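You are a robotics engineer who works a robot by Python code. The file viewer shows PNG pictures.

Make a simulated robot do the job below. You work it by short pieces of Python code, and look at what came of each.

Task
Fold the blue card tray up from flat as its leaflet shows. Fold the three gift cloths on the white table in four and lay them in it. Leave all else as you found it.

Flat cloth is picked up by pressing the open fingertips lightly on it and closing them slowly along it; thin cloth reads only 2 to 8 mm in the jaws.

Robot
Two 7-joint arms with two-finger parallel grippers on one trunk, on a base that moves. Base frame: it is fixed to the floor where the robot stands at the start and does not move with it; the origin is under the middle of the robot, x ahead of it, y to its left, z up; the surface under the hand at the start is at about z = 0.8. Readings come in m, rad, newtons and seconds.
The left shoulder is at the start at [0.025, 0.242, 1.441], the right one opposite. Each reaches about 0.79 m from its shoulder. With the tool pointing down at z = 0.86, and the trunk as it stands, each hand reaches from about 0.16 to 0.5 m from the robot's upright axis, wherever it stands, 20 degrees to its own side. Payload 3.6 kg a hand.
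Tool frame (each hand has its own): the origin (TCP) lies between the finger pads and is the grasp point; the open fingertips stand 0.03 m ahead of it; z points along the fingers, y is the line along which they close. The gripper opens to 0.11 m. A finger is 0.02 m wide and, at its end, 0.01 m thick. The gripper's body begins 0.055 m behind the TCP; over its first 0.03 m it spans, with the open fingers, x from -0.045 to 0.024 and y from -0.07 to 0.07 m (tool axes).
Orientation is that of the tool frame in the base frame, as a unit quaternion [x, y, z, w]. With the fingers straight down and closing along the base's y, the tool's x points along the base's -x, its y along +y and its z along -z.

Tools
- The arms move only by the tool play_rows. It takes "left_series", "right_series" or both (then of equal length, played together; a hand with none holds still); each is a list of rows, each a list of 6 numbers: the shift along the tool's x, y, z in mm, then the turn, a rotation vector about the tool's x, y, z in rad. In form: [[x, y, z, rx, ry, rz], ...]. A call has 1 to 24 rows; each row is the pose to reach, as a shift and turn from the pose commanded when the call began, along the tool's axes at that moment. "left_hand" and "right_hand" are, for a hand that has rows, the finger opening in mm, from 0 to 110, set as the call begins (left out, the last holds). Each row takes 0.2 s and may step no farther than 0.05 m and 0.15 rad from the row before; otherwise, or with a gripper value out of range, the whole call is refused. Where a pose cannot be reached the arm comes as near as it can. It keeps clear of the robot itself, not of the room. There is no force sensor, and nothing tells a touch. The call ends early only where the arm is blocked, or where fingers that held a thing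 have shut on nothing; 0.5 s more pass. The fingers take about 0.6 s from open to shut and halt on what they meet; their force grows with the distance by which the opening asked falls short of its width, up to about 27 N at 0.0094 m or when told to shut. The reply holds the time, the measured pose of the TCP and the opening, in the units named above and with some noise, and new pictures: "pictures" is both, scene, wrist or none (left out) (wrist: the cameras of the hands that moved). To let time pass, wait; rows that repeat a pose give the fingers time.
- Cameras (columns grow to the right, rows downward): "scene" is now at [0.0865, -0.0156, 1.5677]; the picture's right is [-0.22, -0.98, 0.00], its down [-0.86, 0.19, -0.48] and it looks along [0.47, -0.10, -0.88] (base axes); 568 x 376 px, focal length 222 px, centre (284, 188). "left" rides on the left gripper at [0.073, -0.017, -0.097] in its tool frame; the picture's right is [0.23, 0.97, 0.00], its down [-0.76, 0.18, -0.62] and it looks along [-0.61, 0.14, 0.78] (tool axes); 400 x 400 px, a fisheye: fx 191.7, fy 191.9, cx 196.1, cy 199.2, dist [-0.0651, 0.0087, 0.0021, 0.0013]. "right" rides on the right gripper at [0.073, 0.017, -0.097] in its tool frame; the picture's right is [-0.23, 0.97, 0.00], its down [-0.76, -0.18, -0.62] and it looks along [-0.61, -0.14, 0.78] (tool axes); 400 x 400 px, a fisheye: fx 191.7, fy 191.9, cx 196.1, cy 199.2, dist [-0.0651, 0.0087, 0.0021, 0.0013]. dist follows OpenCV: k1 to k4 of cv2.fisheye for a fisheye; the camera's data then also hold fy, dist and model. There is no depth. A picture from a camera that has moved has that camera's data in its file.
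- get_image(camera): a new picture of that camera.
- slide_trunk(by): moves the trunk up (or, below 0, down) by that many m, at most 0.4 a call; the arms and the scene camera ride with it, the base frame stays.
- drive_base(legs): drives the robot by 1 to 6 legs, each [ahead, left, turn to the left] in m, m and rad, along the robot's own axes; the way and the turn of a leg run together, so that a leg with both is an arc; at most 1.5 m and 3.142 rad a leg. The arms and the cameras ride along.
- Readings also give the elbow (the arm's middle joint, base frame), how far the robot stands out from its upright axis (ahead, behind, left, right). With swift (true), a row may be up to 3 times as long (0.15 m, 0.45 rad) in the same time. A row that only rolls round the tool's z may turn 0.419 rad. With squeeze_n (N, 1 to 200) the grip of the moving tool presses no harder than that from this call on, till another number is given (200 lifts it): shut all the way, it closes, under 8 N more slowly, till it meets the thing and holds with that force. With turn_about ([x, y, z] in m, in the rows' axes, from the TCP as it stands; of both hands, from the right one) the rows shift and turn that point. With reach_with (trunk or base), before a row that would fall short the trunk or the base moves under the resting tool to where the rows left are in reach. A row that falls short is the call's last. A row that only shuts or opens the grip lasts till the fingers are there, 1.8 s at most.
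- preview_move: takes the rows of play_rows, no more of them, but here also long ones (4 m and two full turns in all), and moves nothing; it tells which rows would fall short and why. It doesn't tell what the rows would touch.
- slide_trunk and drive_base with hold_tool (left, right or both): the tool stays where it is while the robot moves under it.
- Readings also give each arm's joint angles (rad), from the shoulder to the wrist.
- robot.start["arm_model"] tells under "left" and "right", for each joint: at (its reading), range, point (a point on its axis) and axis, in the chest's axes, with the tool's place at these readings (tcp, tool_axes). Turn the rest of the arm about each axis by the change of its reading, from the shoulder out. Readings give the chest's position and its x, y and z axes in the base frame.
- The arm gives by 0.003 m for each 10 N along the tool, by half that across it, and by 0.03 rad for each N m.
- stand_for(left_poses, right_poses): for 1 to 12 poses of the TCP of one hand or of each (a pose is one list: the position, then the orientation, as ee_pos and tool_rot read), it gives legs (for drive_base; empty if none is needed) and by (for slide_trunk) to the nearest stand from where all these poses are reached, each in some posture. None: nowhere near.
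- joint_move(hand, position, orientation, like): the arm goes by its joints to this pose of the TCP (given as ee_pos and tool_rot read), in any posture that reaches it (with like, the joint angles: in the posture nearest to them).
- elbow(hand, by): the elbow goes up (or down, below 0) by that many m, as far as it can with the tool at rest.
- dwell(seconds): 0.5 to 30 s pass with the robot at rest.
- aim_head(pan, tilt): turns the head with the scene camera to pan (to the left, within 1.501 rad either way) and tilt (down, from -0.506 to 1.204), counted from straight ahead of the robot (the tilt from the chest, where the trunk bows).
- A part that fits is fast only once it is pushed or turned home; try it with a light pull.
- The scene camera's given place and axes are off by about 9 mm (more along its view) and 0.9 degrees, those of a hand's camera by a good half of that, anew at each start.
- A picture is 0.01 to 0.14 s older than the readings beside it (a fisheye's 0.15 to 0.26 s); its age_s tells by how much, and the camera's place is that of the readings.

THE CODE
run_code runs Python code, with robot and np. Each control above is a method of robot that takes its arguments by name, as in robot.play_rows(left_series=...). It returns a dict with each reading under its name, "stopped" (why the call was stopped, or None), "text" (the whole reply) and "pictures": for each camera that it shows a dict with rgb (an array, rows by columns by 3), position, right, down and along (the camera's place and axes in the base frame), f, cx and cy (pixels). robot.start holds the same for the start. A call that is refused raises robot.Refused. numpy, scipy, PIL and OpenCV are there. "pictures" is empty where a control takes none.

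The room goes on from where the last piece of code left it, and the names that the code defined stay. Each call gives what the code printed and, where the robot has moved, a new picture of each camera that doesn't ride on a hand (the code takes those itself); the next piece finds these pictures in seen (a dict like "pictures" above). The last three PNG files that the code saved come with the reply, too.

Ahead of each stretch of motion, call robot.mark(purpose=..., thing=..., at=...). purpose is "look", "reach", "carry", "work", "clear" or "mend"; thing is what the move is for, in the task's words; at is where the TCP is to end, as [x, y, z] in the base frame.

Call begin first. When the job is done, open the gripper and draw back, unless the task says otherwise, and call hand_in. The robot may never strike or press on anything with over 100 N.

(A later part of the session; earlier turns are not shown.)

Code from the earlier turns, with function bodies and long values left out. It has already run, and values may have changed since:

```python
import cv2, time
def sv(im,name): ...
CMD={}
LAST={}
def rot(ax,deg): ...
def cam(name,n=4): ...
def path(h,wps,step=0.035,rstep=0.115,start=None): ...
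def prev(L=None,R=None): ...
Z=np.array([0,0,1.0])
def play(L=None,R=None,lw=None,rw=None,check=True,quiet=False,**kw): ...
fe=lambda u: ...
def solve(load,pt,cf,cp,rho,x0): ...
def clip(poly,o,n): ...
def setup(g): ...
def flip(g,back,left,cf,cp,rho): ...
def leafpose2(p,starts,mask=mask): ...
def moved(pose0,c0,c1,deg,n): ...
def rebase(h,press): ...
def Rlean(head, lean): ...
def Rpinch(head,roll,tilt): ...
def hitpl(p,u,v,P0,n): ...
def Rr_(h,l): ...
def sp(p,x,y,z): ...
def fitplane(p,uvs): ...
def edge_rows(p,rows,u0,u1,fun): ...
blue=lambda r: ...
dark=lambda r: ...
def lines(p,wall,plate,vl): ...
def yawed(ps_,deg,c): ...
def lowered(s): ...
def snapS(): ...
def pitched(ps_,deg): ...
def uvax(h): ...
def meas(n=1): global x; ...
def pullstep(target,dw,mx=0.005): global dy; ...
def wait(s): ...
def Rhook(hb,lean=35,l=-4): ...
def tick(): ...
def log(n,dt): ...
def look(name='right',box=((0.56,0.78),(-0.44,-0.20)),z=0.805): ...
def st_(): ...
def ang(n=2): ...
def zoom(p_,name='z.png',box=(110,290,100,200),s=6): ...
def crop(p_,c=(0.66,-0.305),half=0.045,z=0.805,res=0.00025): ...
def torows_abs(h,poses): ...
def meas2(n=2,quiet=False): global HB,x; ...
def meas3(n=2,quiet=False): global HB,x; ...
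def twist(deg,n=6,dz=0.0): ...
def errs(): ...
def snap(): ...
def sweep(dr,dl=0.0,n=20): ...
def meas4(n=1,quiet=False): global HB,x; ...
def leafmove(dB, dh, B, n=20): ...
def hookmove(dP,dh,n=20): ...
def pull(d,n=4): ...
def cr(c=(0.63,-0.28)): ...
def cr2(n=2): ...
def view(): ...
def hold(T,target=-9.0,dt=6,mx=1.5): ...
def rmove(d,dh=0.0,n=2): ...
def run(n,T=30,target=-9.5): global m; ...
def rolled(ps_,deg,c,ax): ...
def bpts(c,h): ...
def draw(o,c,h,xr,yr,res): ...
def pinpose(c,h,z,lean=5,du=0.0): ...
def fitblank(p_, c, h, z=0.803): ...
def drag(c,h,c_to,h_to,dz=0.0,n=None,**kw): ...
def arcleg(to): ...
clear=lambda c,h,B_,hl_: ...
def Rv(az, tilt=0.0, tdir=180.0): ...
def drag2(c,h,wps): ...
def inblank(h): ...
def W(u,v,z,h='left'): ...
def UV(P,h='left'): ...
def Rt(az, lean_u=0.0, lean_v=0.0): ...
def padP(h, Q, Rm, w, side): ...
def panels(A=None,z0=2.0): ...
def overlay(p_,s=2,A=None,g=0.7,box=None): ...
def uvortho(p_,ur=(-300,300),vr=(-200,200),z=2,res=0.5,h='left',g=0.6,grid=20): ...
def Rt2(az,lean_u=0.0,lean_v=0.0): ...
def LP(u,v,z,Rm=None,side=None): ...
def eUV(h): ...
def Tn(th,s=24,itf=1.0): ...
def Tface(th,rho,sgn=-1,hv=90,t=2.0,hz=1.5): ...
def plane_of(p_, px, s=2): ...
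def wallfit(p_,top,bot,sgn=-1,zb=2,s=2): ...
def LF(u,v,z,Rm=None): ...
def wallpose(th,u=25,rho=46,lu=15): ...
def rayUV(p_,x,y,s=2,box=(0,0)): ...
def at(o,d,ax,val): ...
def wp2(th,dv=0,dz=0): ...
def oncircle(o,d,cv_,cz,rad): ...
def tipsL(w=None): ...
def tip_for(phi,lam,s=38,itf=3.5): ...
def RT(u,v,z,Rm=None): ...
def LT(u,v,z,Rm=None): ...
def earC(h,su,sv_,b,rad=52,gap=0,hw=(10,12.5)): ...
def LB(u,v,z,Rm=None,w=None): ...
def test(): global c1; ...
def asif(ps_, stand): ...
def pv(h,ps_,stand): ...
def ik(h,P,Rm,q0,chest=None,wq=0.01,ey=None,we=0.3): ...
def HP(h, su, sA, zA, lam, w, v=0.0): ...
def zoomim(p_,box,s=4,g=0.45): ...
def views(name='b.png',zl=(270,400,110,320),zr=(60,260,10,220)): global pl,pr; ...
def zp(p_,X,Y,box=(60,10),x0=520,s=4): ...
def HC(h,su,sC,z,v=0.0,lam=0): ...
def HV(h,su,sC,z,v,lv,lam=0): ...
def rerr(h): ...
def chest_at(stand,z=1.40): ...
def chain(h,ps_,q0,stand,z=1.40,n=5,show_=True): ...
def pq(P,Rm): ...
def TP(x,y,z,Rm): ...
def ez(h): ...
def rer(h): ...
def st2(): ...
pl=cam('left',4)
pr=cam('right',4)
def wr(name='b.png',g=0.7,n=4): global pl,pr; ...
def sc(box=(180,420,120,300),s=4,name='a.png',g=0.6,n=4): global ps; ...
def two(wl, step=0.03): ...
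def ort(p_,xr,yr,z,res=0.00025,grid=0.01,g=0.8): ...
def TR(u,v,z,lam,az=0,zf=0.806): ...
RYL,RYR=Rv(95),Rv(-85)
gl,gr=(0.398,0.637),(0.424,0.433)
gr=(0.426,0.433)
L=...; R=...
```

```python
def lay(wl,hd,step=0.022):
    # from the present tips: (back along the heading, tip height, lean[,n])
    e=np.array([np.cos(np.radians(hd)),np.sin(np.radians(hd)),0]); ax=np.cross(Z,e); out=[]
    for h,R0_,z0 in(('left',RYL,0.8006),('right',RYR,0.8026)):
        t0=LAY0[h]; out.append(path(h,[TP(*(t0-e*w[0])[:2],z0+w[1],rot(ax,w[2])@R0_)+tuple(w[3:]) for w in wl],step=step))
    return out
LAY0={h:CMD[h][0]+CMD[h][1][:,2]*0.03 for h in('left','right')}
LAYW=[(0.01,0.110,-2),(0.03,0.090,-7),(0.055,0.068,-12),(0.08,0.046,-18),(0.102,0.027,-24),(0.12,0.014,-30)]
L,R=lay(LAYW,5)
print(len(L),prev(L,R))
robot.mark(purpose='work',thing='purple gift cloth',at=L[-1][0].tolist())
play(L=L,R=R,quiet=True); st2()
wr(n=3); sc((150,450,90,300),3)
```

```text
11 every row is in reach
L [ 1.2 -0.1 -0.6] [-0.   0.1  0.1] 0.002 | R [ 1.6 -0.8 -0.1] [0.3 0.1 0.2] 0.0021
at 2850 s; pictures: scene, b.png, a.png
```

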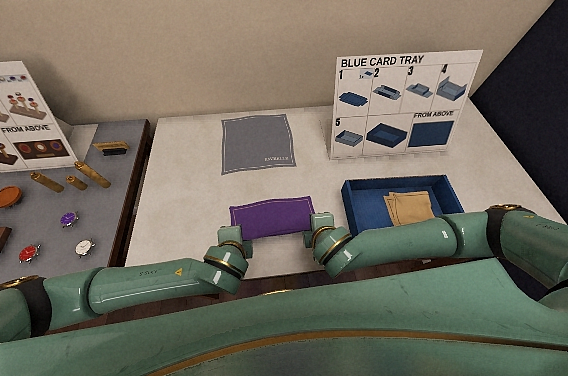

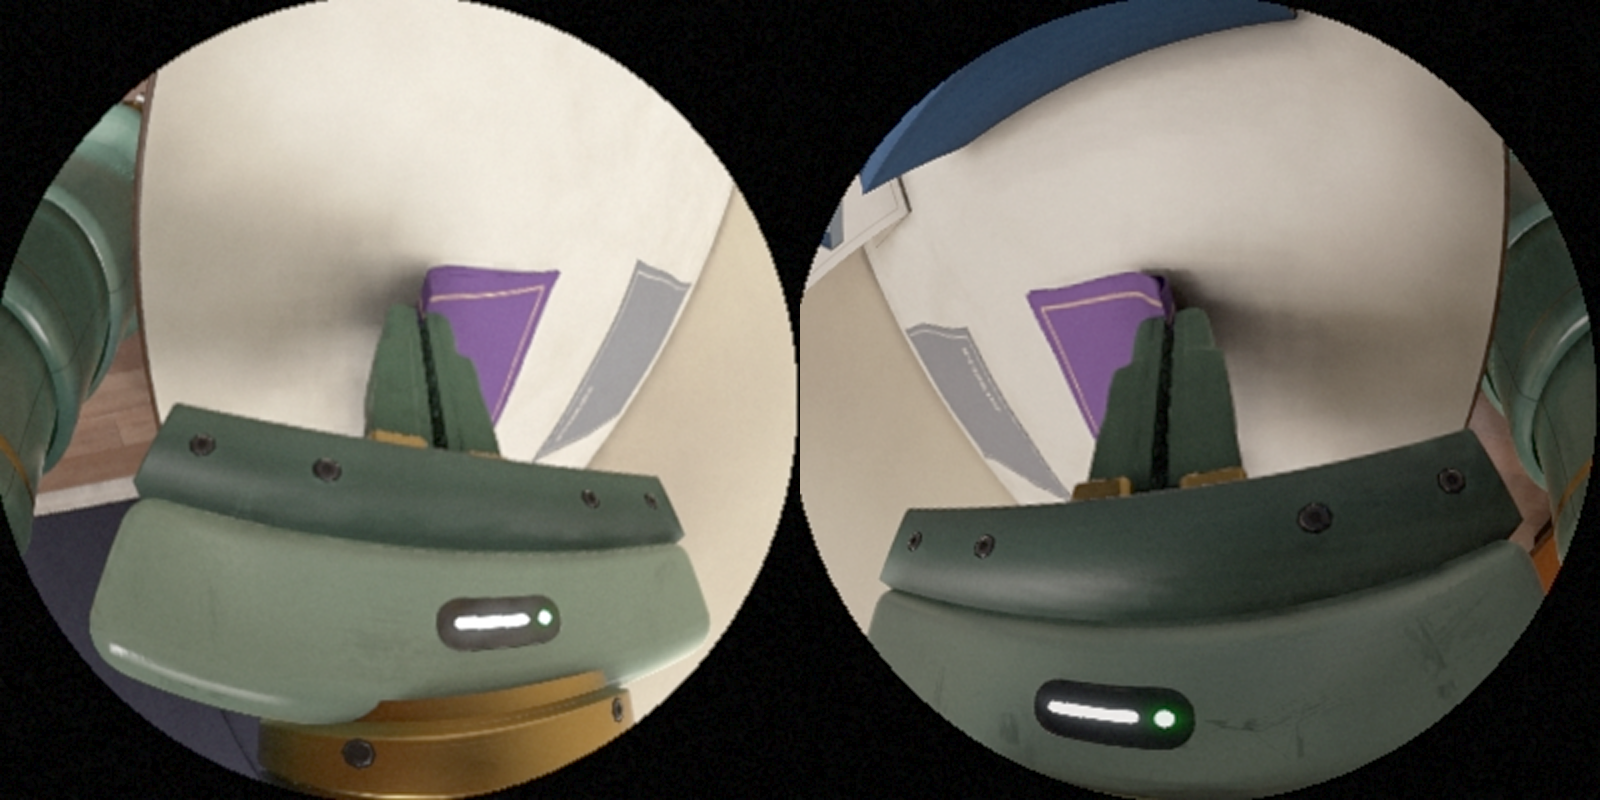

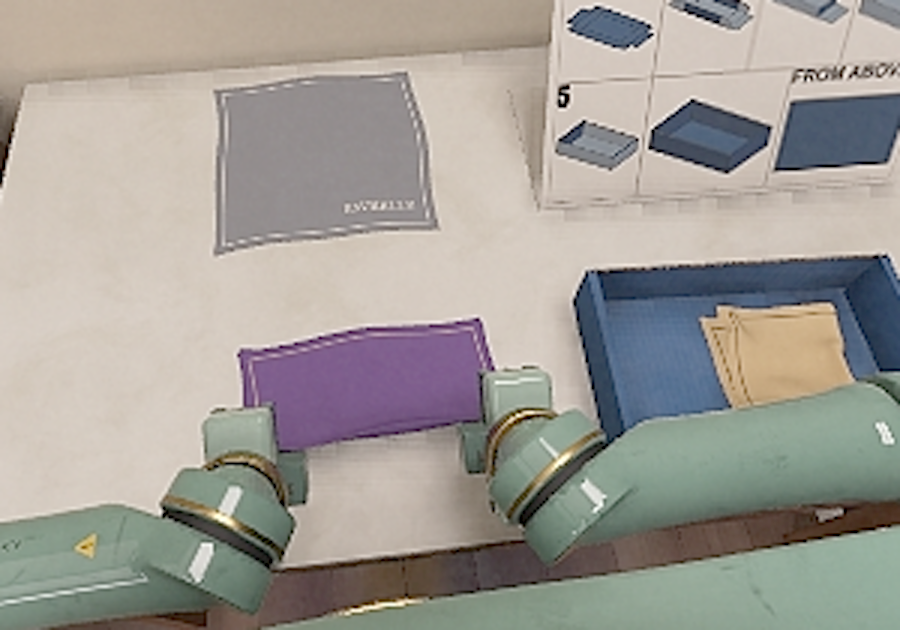

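```python
RELW=[(0.12,0.014,-30,2),(0.138,0.022,-30,1),(0.15,0.05,-22,1)]
L,R=lay(RELW,5,step=0.035)
L2=path('left',[TP(0.36,0.46,0.92,Rv(65,8,185)),TP(0.45,0.53,0.94,Rv(5,15,185))],step=0.04,rstep=0.14,start=L[-1])
R2=path('right',[TP(0.385,0.22,0.90,Rv(-55,5,185)),TP(0.428,0.293,0.89,Rv(5.5))],step=0.04,rstep=0.14,start=R[-1])
print(len(L),len(L2),len(R2),prev(L+L2,R+R2))
robot.mark(purpose='clear',thing='purple gift cloth',at=L[-1][0].tolist())
play(L=L,R=R,lw=24,rw=24,quiet=True)
robot.mark(purpose='reach',thing='purple gift cloth',at=R2[-1][0].tolist())
play(L=L2,R=R2,lw=40,rw=40,quiet=True); st2()
wr(n=6)
sv(ort(pr,(0.33,0.53),(0.14,0.45),0.803,0.0003),'c.png')
```

```text
5 13 13 every row is in reach
L [ 0.1  0.3 -0.8] [ 0.   0.1 -0. ] 0.04 | R [ 0.6 -0.7 -0.3] [ 0.  -0.   0.2] 0.0401
at 2856 s; pictures: scene, b.png, c.png
```

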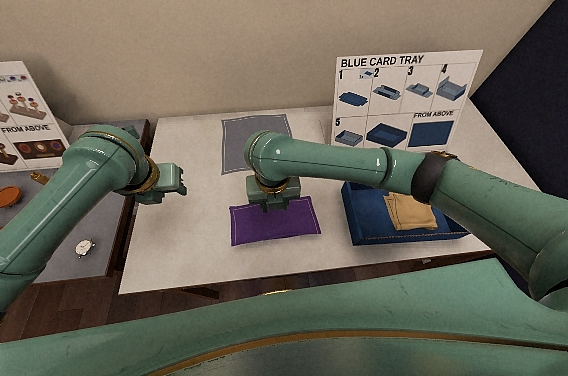

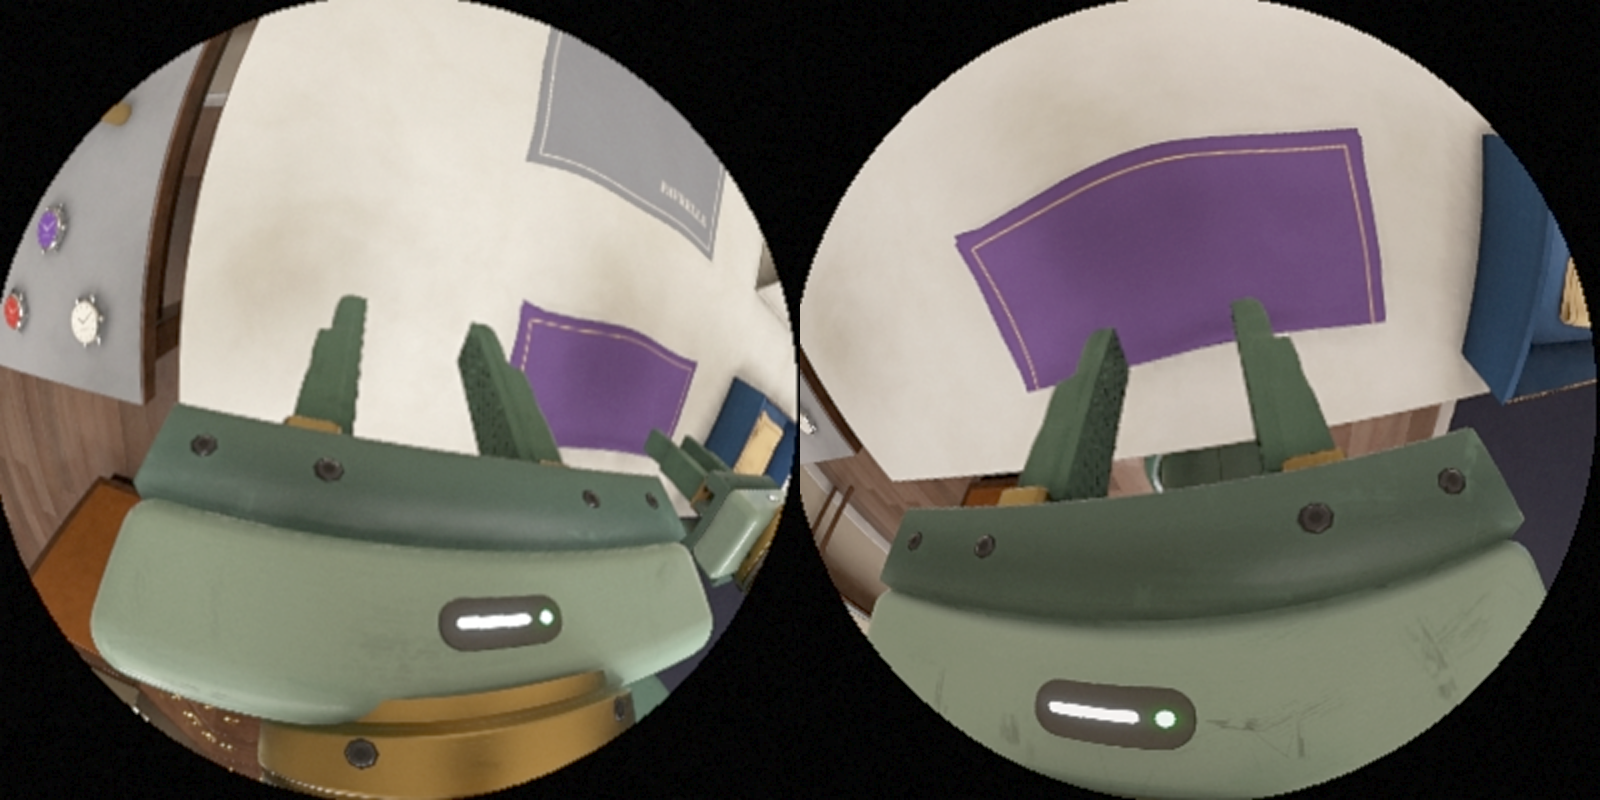

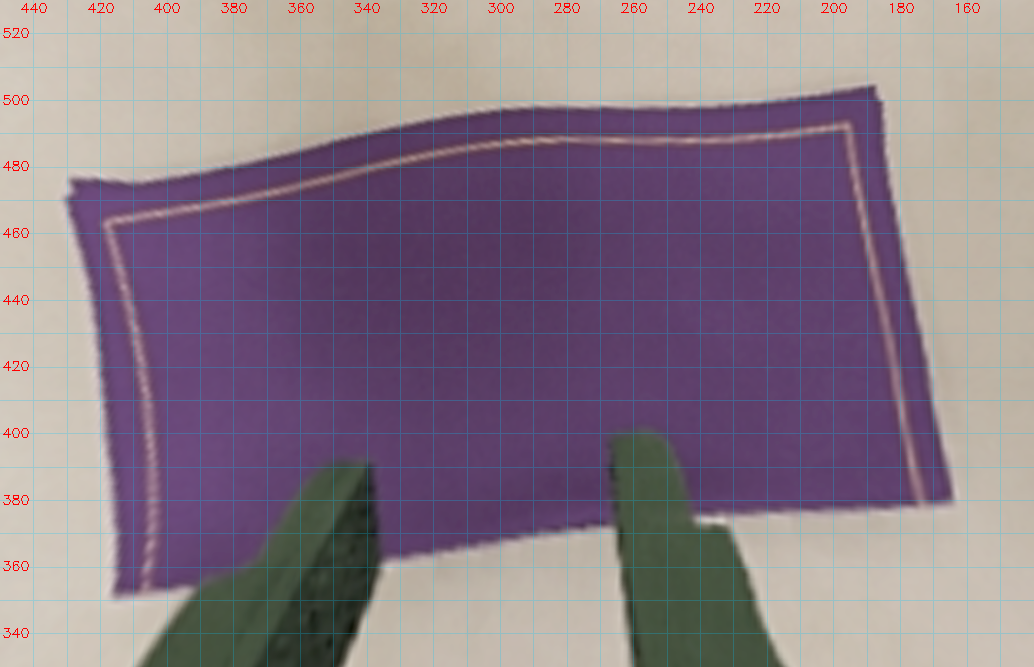

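```python
Rm2=Rv(7); g2=(0.429,0.299)
R=path('right',[TP(*g2,0.816,Rm2)+(3,),TP(*g2,0.807,Rm2),TP(*g2,0.8002,Rm2)+(2,)])
robot.mark(purpose='reach',thing='purple gift cloth',at=R[-1][0].tolist())
play(R=R,quiet=True); st2()
pr=cam('right',6)
sv(ort(pr,(0.33,0.53),(0.14,0.45),0.803,0.0003),'c.png')
```

```text
L [ 0.4  0.4 -0.9] [ 0.  -0.1  0.1] 0.04 | R [1.  0.  1.8] [-0.1 -0.4  0.2] 0.04
at 2857 s; pictures: scene, c.png
```

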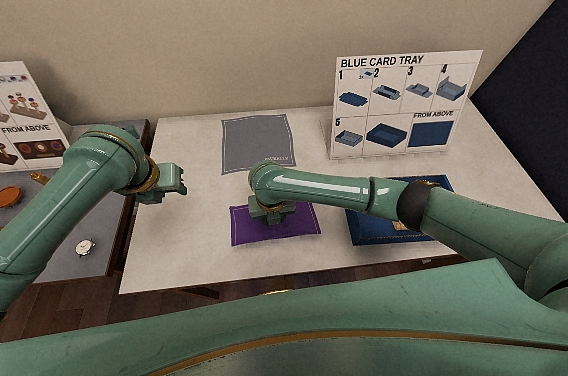

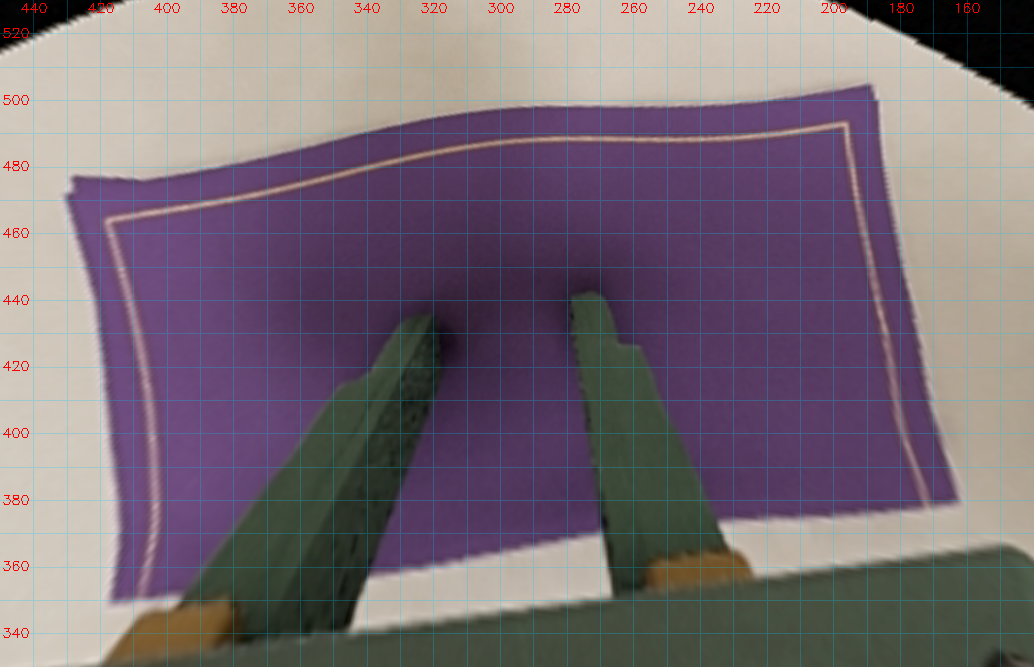

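```python
g2=(0.429,0.2995)
robot.mark(purpose='work',thing='purple gift cloth',at=TP(*g2,0.7995,Rm2)[0].tolist())
play(R=path('right',[TP(*g2,0.7995,Rm2),TP(*g2,0.7995,Rm2)+(6,)]),rw=0,squeeze_n=7.5,quiet=True); st2()
play(R=path('right',[TP(*g2,0.8002,Rm2),TP(*g2,0.8002,Rm2)+(2,)]),rw=0,squeeze_n=20,quiet=True); st2()
pr=cam('right',6)
sv(ort(pr,(0.33,0.53),(0.14,0.45),0.803,0.0003),'c.png')
```

```text
L [ 0.4  0.5 -1. ] [ 0.  -0.1  0.1] 0.04 | R [1.2 0.4 2.5] [ 0.1 -0.2 -0. ] 0.0022
L [ 0.4  0.5 -1. ] [ 0.  -0.1  0.1] 0.04 | R [1.4 0.2 1.8] [0.1 0.2 0.1] 0.002
at 2862 s; pictures: scene, c.png
```

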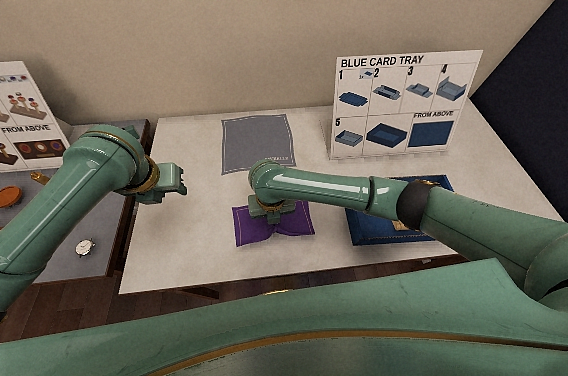

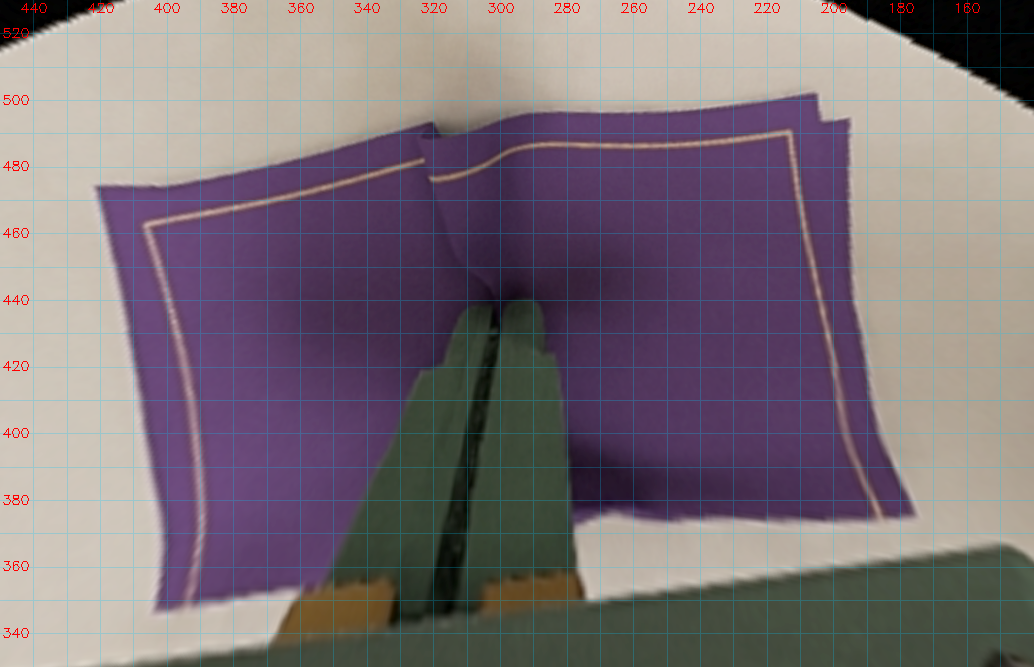

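```python
wr(n=10,g=0.5); ps=cam('scene',12)
sv(zoomim(ps,(220,330,185,260),9,0.45),'a.png')
sv(np.hstack([zoomim(pr,(60,340,50,250),4,0.45),zoomim(pl,(240,360,130,240),7,0.45)[:800].copy() if False else cv2.resize(zoomim(pl,(240,360,130,250),7,0.45),(800,800))]),'b.png')
```

```text
at 2862 s; pictures: a.png, b.png
```

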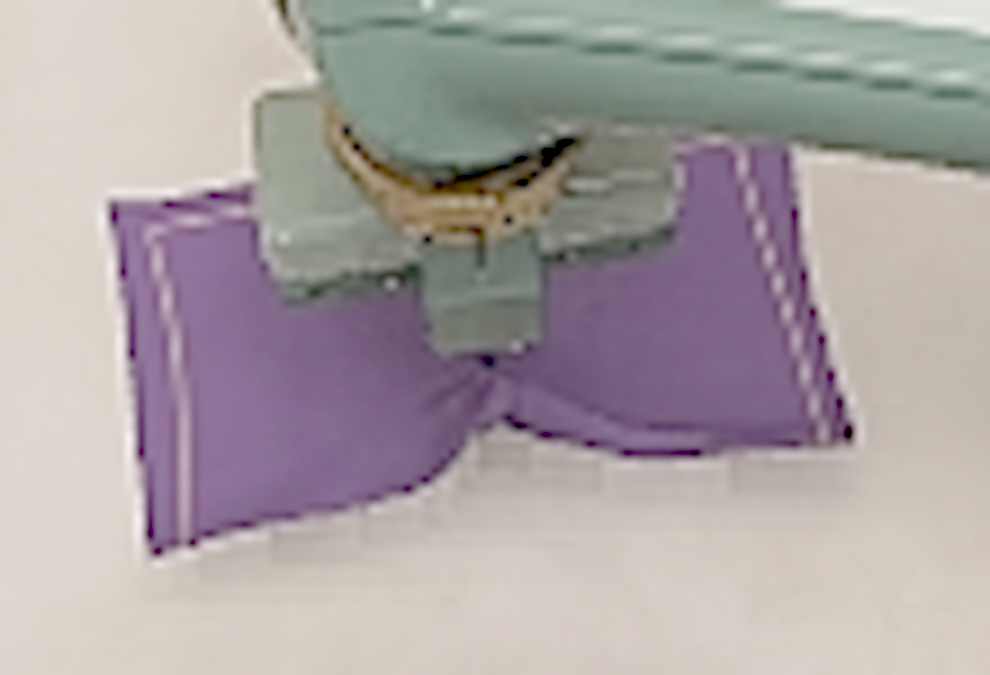

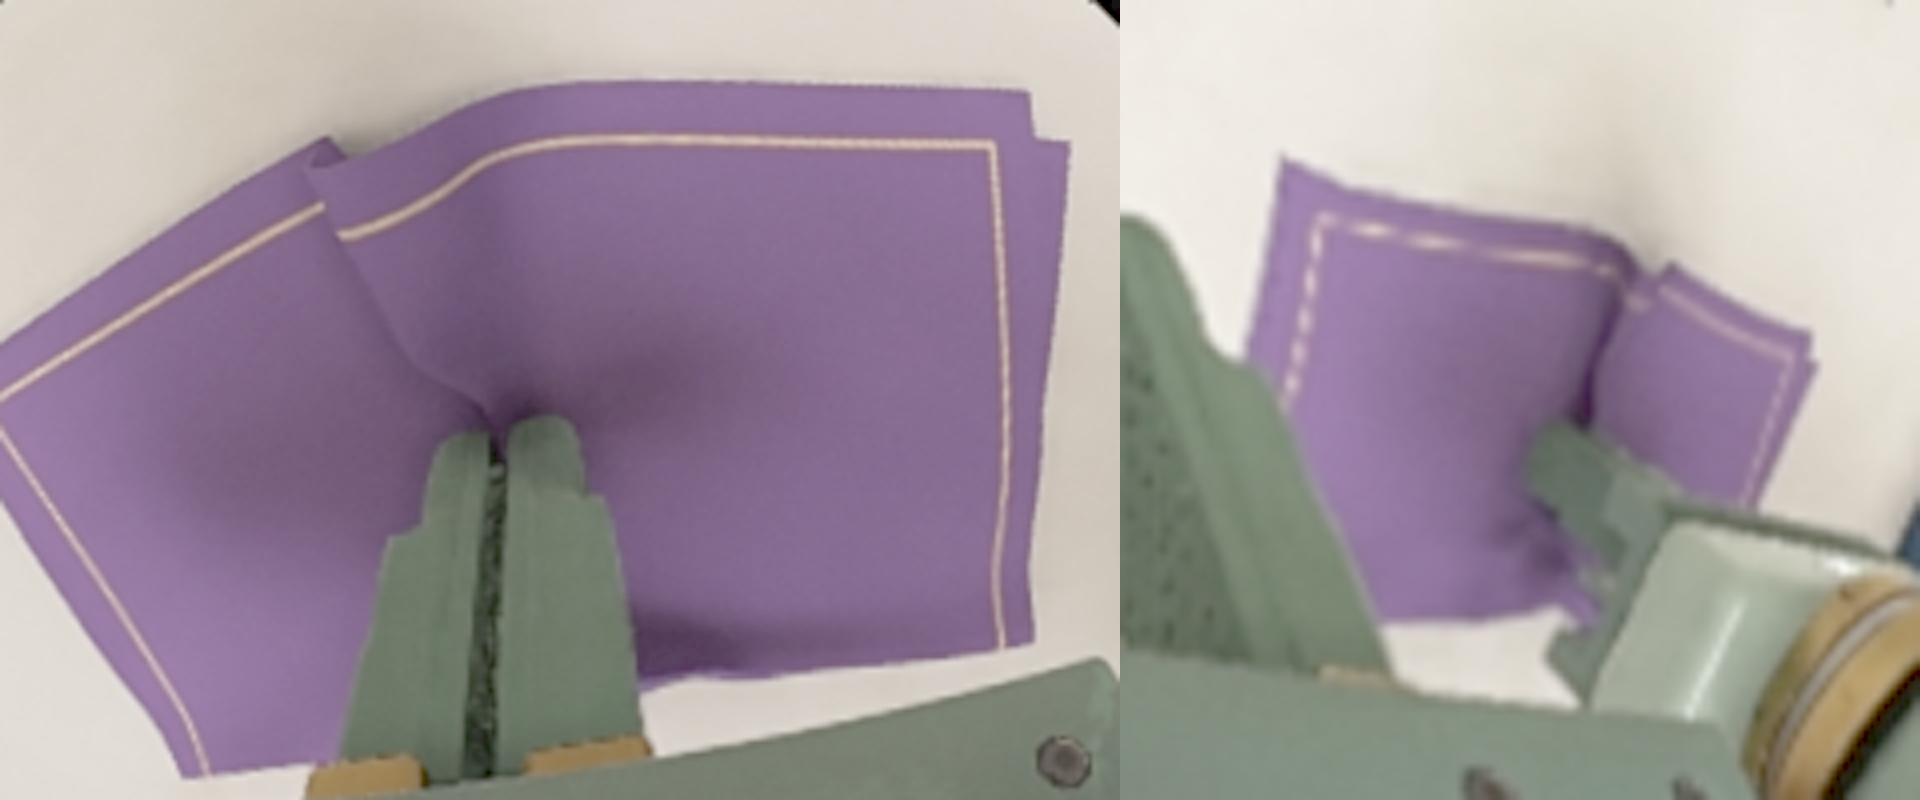

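```python
robot.mark(purpose='mend',thing='purple gift cloth',at=CMD['right'][0].tolist())
play(R=path('right',[TP(*g2,0.8002,Rm2)+(2,)]),rw=40,squeeze_n=7.5,quiet=True); st2()
pr=cam('right',4); a=ort(pr,(0.33,0.53),(0.14,0.45),0.803,0.0004)
play(R=path('right',[TP(*g2,0.807,Rm2)]),quiet=True)
play(R=path('right',[TP(*g2,0.807,Rm2)]),rw=64,quiet=True); st2()
pr=cam('right',6)
sv(np.hstack([a,ort(pr,(0.33,0.53),(0.14,0.45),0.803,0.0004)]),'c.png')
```

```text
L [ 0.5  0.6 -1. ] [ 0.  -0.1  0.1] 0.04 | R [0.9 0.2 1.8] [0.2 0.1 0.2] 0.0394
L [ 0.9  0.6 -1.1] [0.  0.  0.1] 0.04 | R [ 1.4 -0.3  0.3] [0.1 0.2 0.1] 0.064
at 2864 s; pictures: scene, c.png
```

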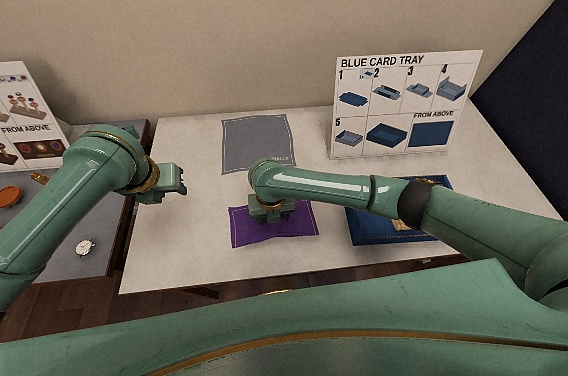

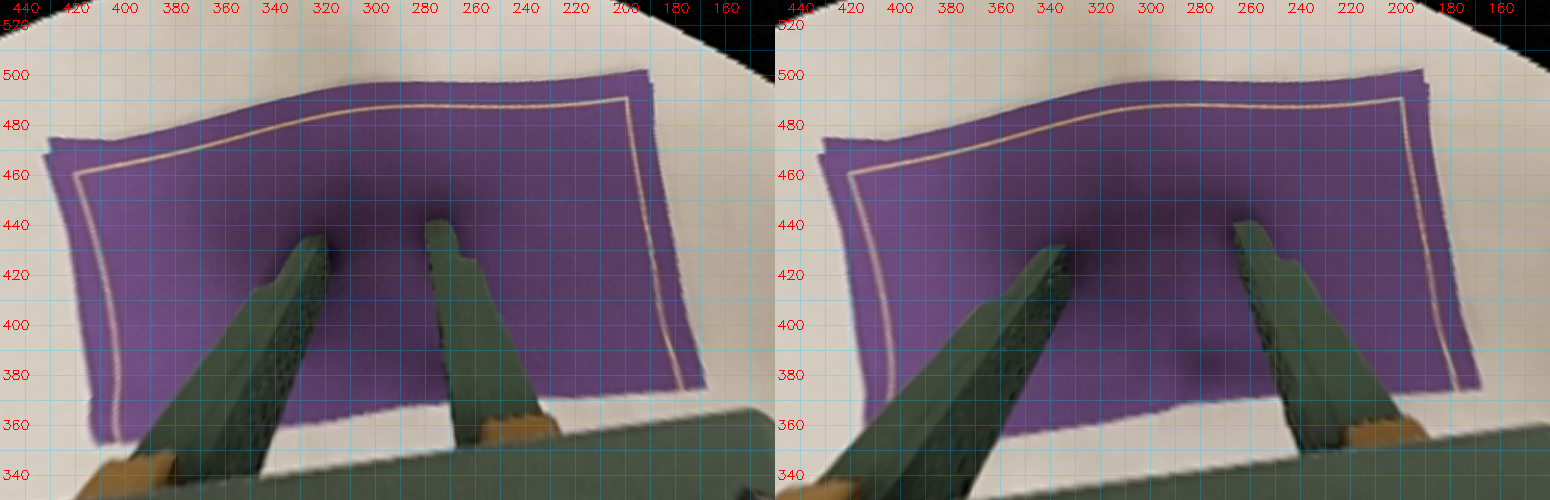

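```python
Rm2=Rv(7.5); g2=(0.428,0.301)
robot.mark(purpose='work',thing='purple gift cloth',at=TP(*g2,0.7982,Rm2)[0].tolist())
play(R=path('right',[TP(*g2,0.803,Rm2),TP(*g2,0.7982,Rm2)]),quiet=True); st2()
play(R=[CMD['right']]*7,rw=0,squeeze_n=7.5,quiet=True); st2(); print(LAST['t'])
wr(n=6,g=0.5)
sv(ort(pr,(0.33,0.53),(0.14,0.45),0.803,0.0003,g=0.6),'c.png')
```

```text
L [ 0.2  0.2 -0.8] [ 0.  -0.1  0.1] 0.04 | R [ 0.6 -0.3  3.5] [0.2 0.1 0.1] 0.0639
L [ 0.3  0.4 -0.9] [ 0.  -0.1  0.1] 0.04 | R [1.2 0.9 3.6] [ 0.4 -0.1  0.4] 0.0124
2870.9
at 2871 s; pictures: scene, b.png, c.png
```

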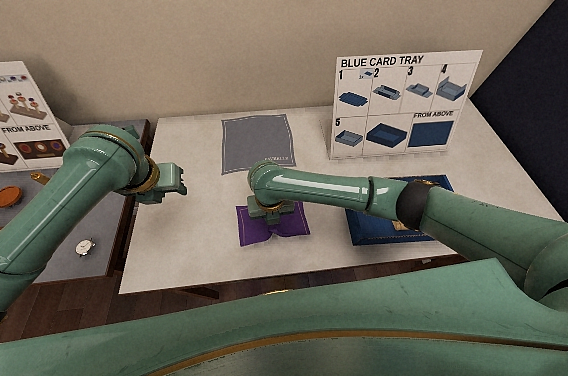

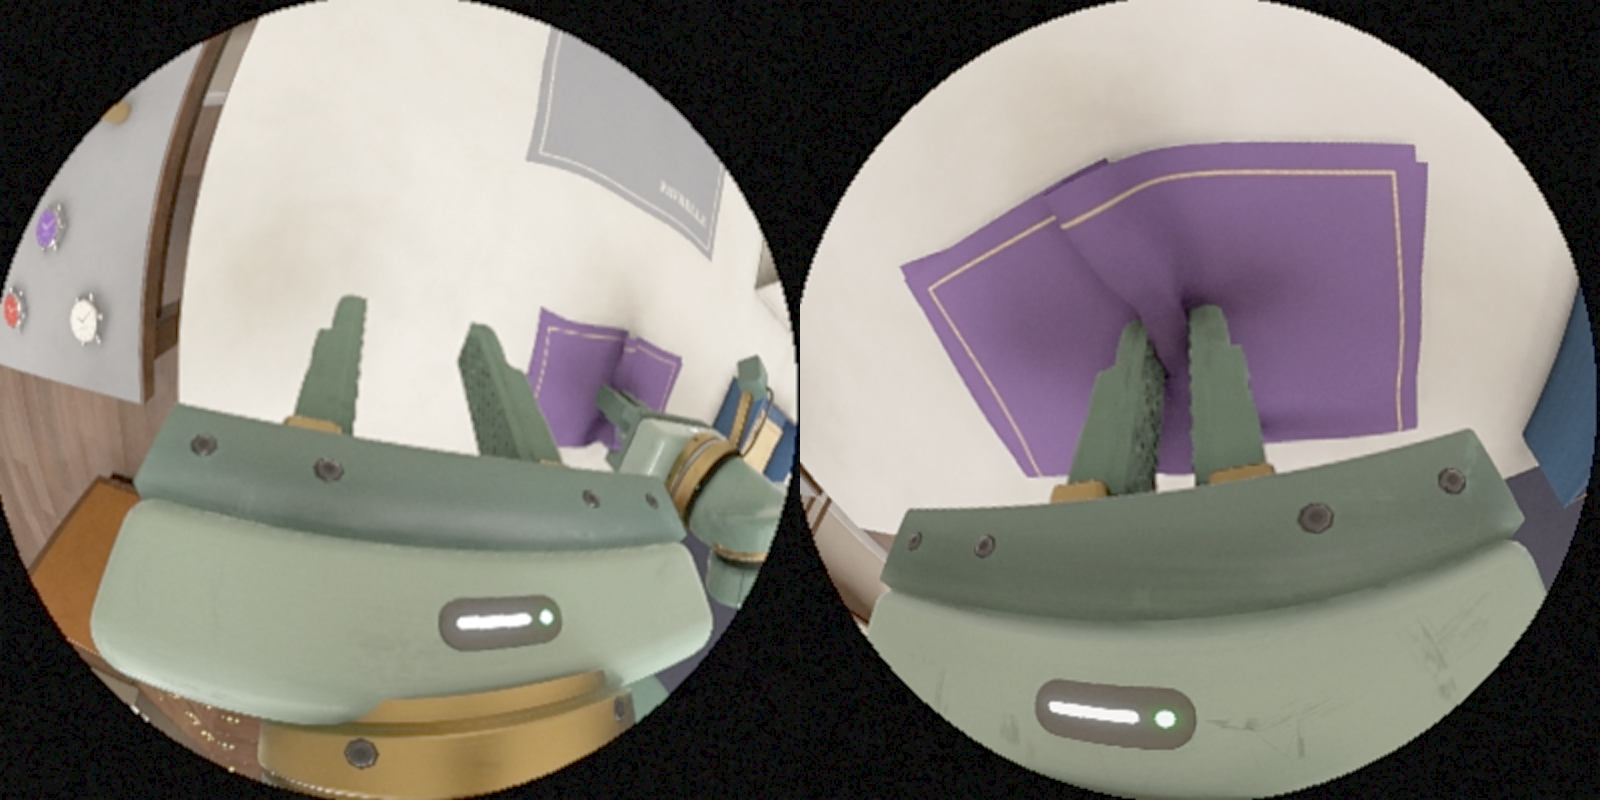

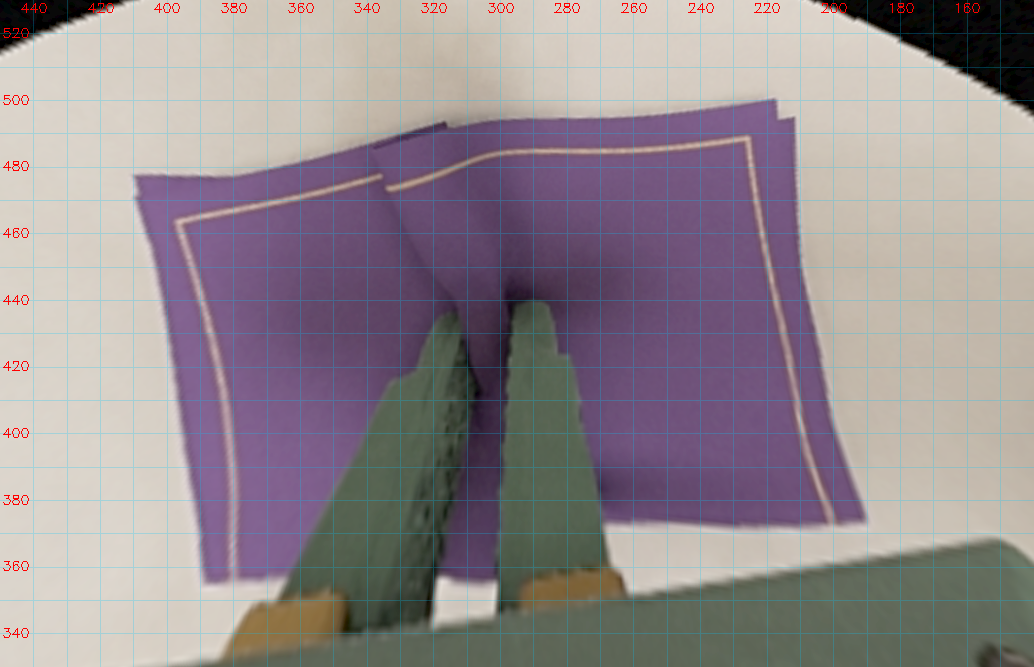

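```python
play(R=path('right',[TP(*g2,0.7997,Rm2),TP(*g2,0.7997,Rm2)+(2,)]),rw=0,squeeze_n=25,quiet=True); st2()
pr=cam('right',6)
sv(ort(pr,(0.33,0.53),(0.14,0.45),0.803,0.0003,g=0.6),'c.png')
```

```text
L [ 0.5  0.3 -0.9] [ 0.  -0.1  0.1] 0.04 | R [1.1 0.5 2.2] [ 0.2 -0.1  0.1] 0.0095
at 2872 s; pictures: scene, c.png
```

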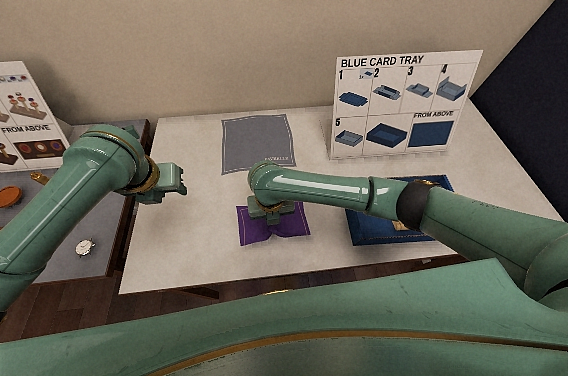

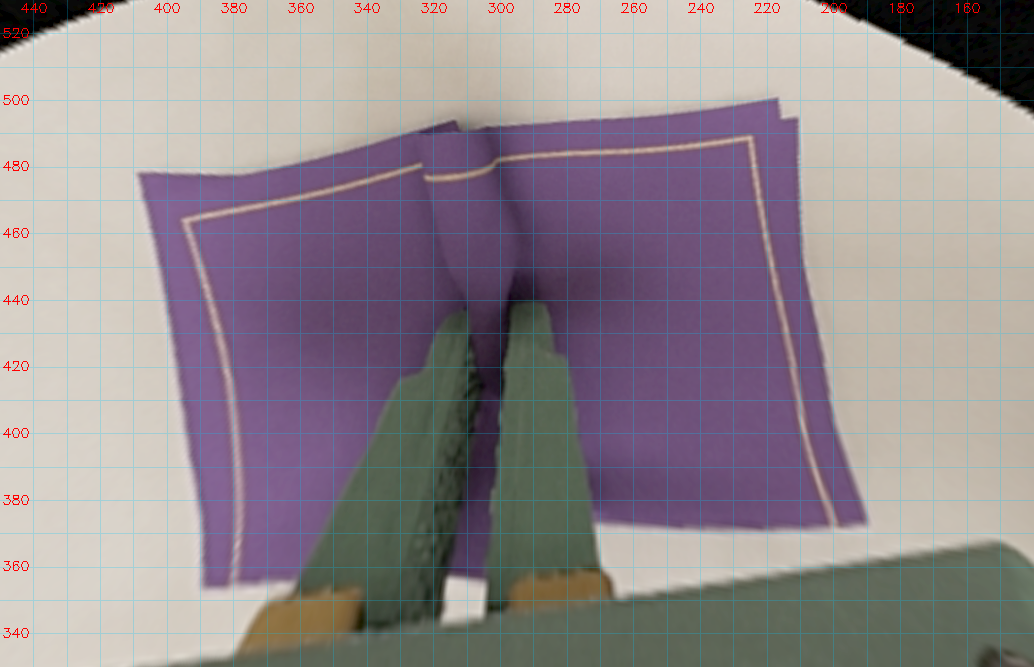

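```python
R=path('right',[TP(*g2,0.82,Rm2)+(2,),TP(0.43,0.298,0.925,Rv(7.5,8,97))+(6,)])
robot.mark(purpose='work',thing='purple gift cloth',at=R[-1][0].tolist())
play(R=R,rw=0,squeeze_n=200,quiet=True); st2()
wr(n=4,g=0.5); sc((200,360,140,270),6,g=0.5)
```

```text
L [ 0.7  0.8 -1.2] [0.  0.  0.1] 0.04 | R [ 1.2 -0.3 -0.3] [-0.  -0.   0.1] 0.0092
at 2875 s; pictures: scene, b.png, a.png
```

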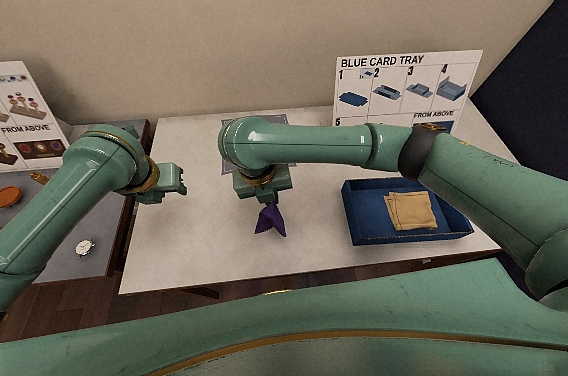

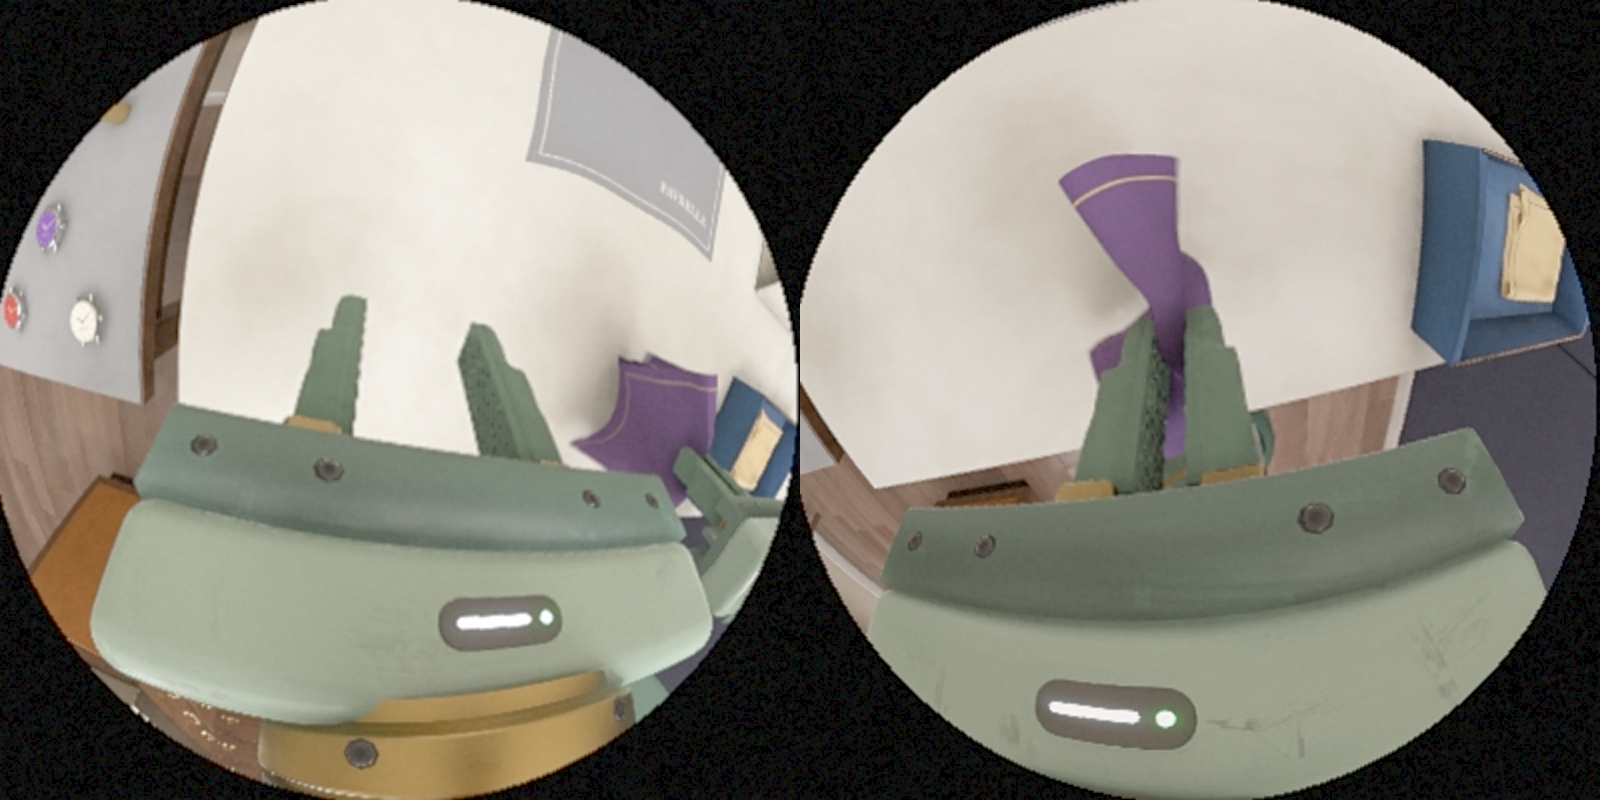

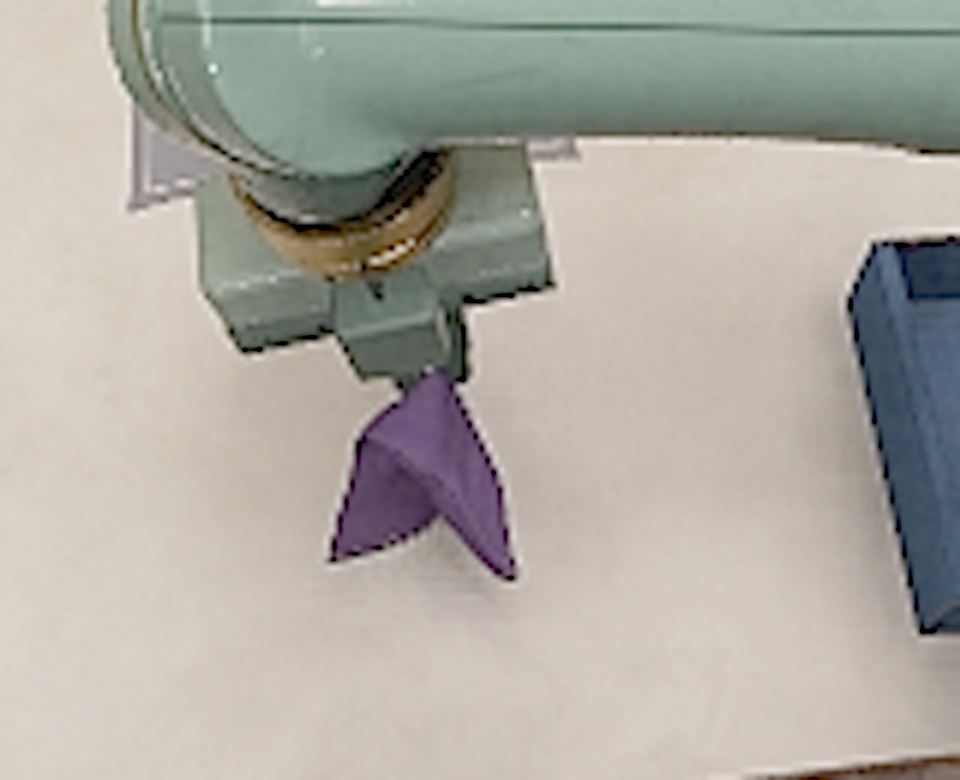

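```python
R1=path('right',[TP(0.433,0.27,0.97,Rv(7,6,97))+(2,),TP(0.438,0.19,0.985,Rv(5,3,95))+(2,),TR(-110,2,180,0),TR(-82,2,165,0)+(2,),TR(-82,2,112,0)+(3,)],step=0.03)
print(len(R1),prev(None,R1))
robot.mark(purpose='carry',thing='purple gift cloth',at=TR(-10,2,20,25)[0].tolist())
play(R=R1,quiet=True); st2()
wr(n=4,g=0.5); sc((320,490,140,270),6,g=0.5)
```

```text
15 every row is in reach
L [ 0.7  0.5 -1.1] [0.  0.  0.1] 0.04 | R [ 2.3 -1.5  0.5] [-0.   0.1 -0.1] 0.0093
at 2879 s; pictures: scene, b.png, a.png
```

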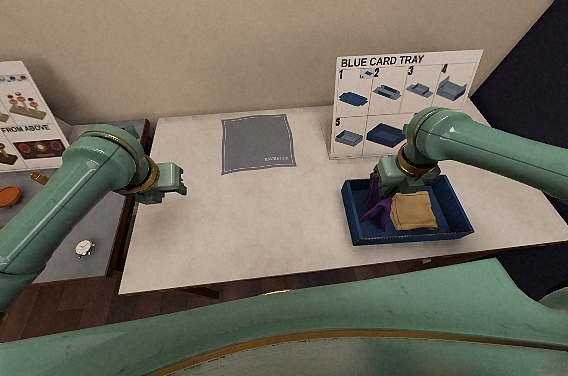

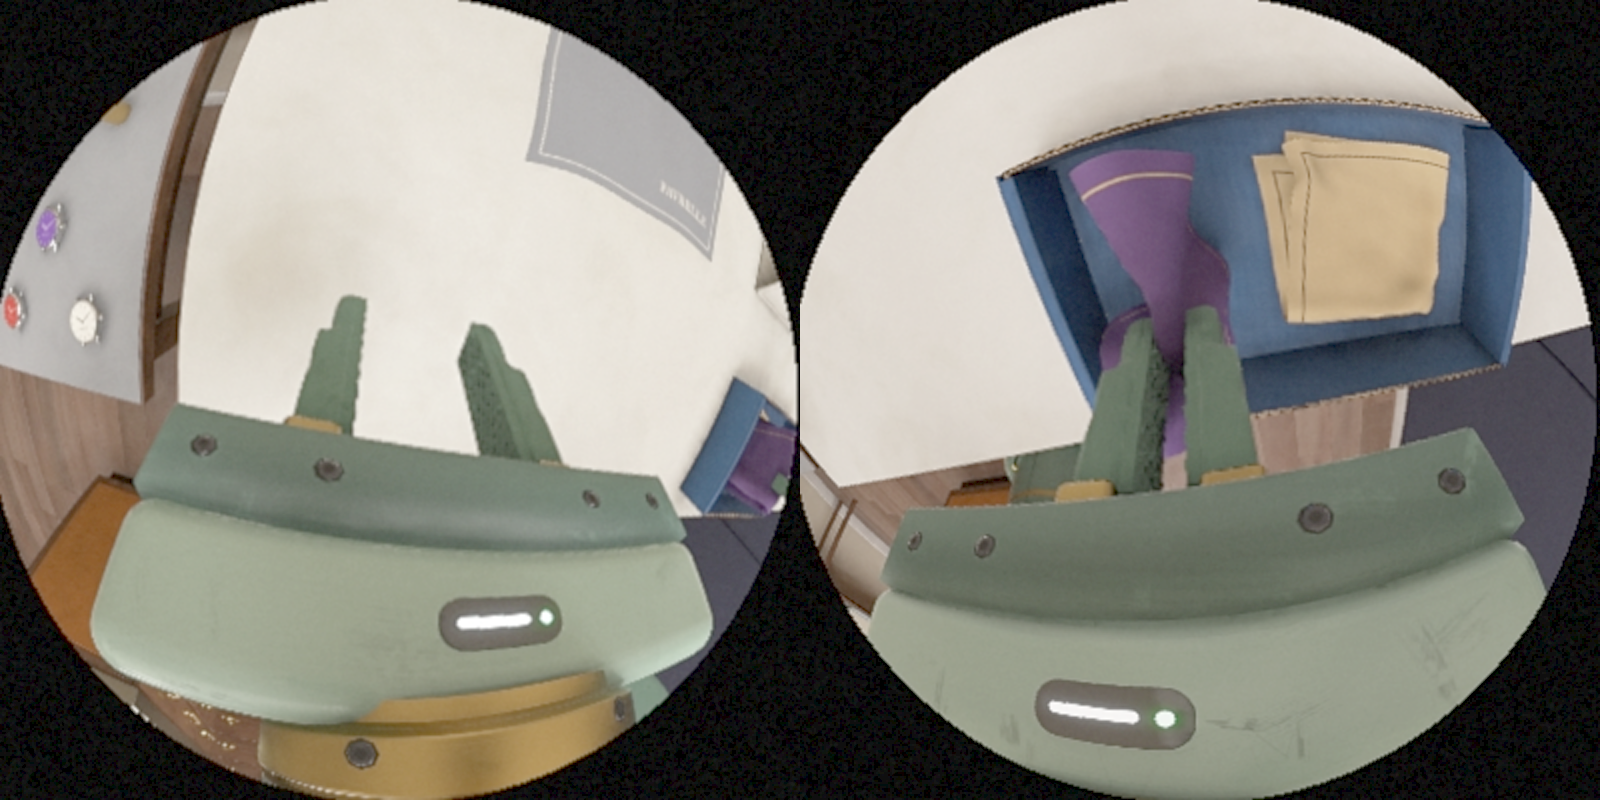

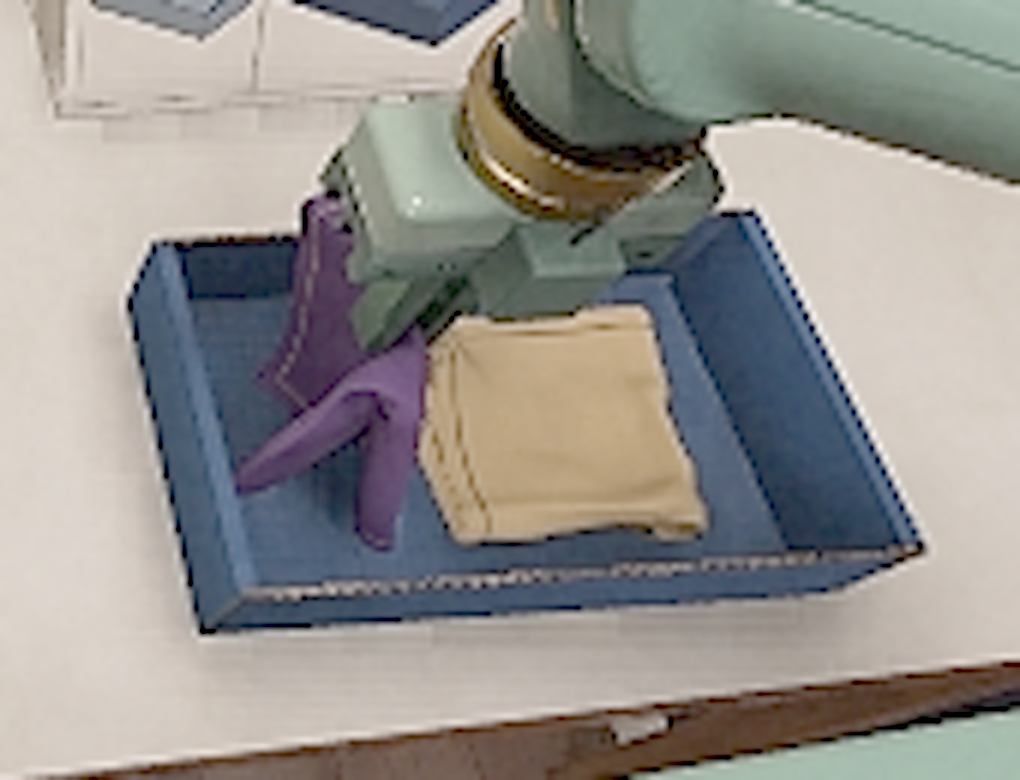

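```python
R2=path('right',[TR(-83,2,103,12),TR(-74,2,90,16),TR(-56,2,72,19),TR(-37,2,54,22),TR(-18,2,37,24),TR(0,2,22,25)],step=0.018)
print(len(R2),prev(None,R2))
play(R=R2,quiet=True); st2()
wr(n=4,g=0.5); sc((320,490,140,270),6,g=0.5)
```

```text
11 every row is in reach
L [ 0.6  0.5 -1.1] [0.  0.  0.1] 0.04 | R [ 2.6 -1.1  0.3] [-0.2 -0.   0.2] 0.0029
at 2882 s; pictures: scene, b.png, a.png
```

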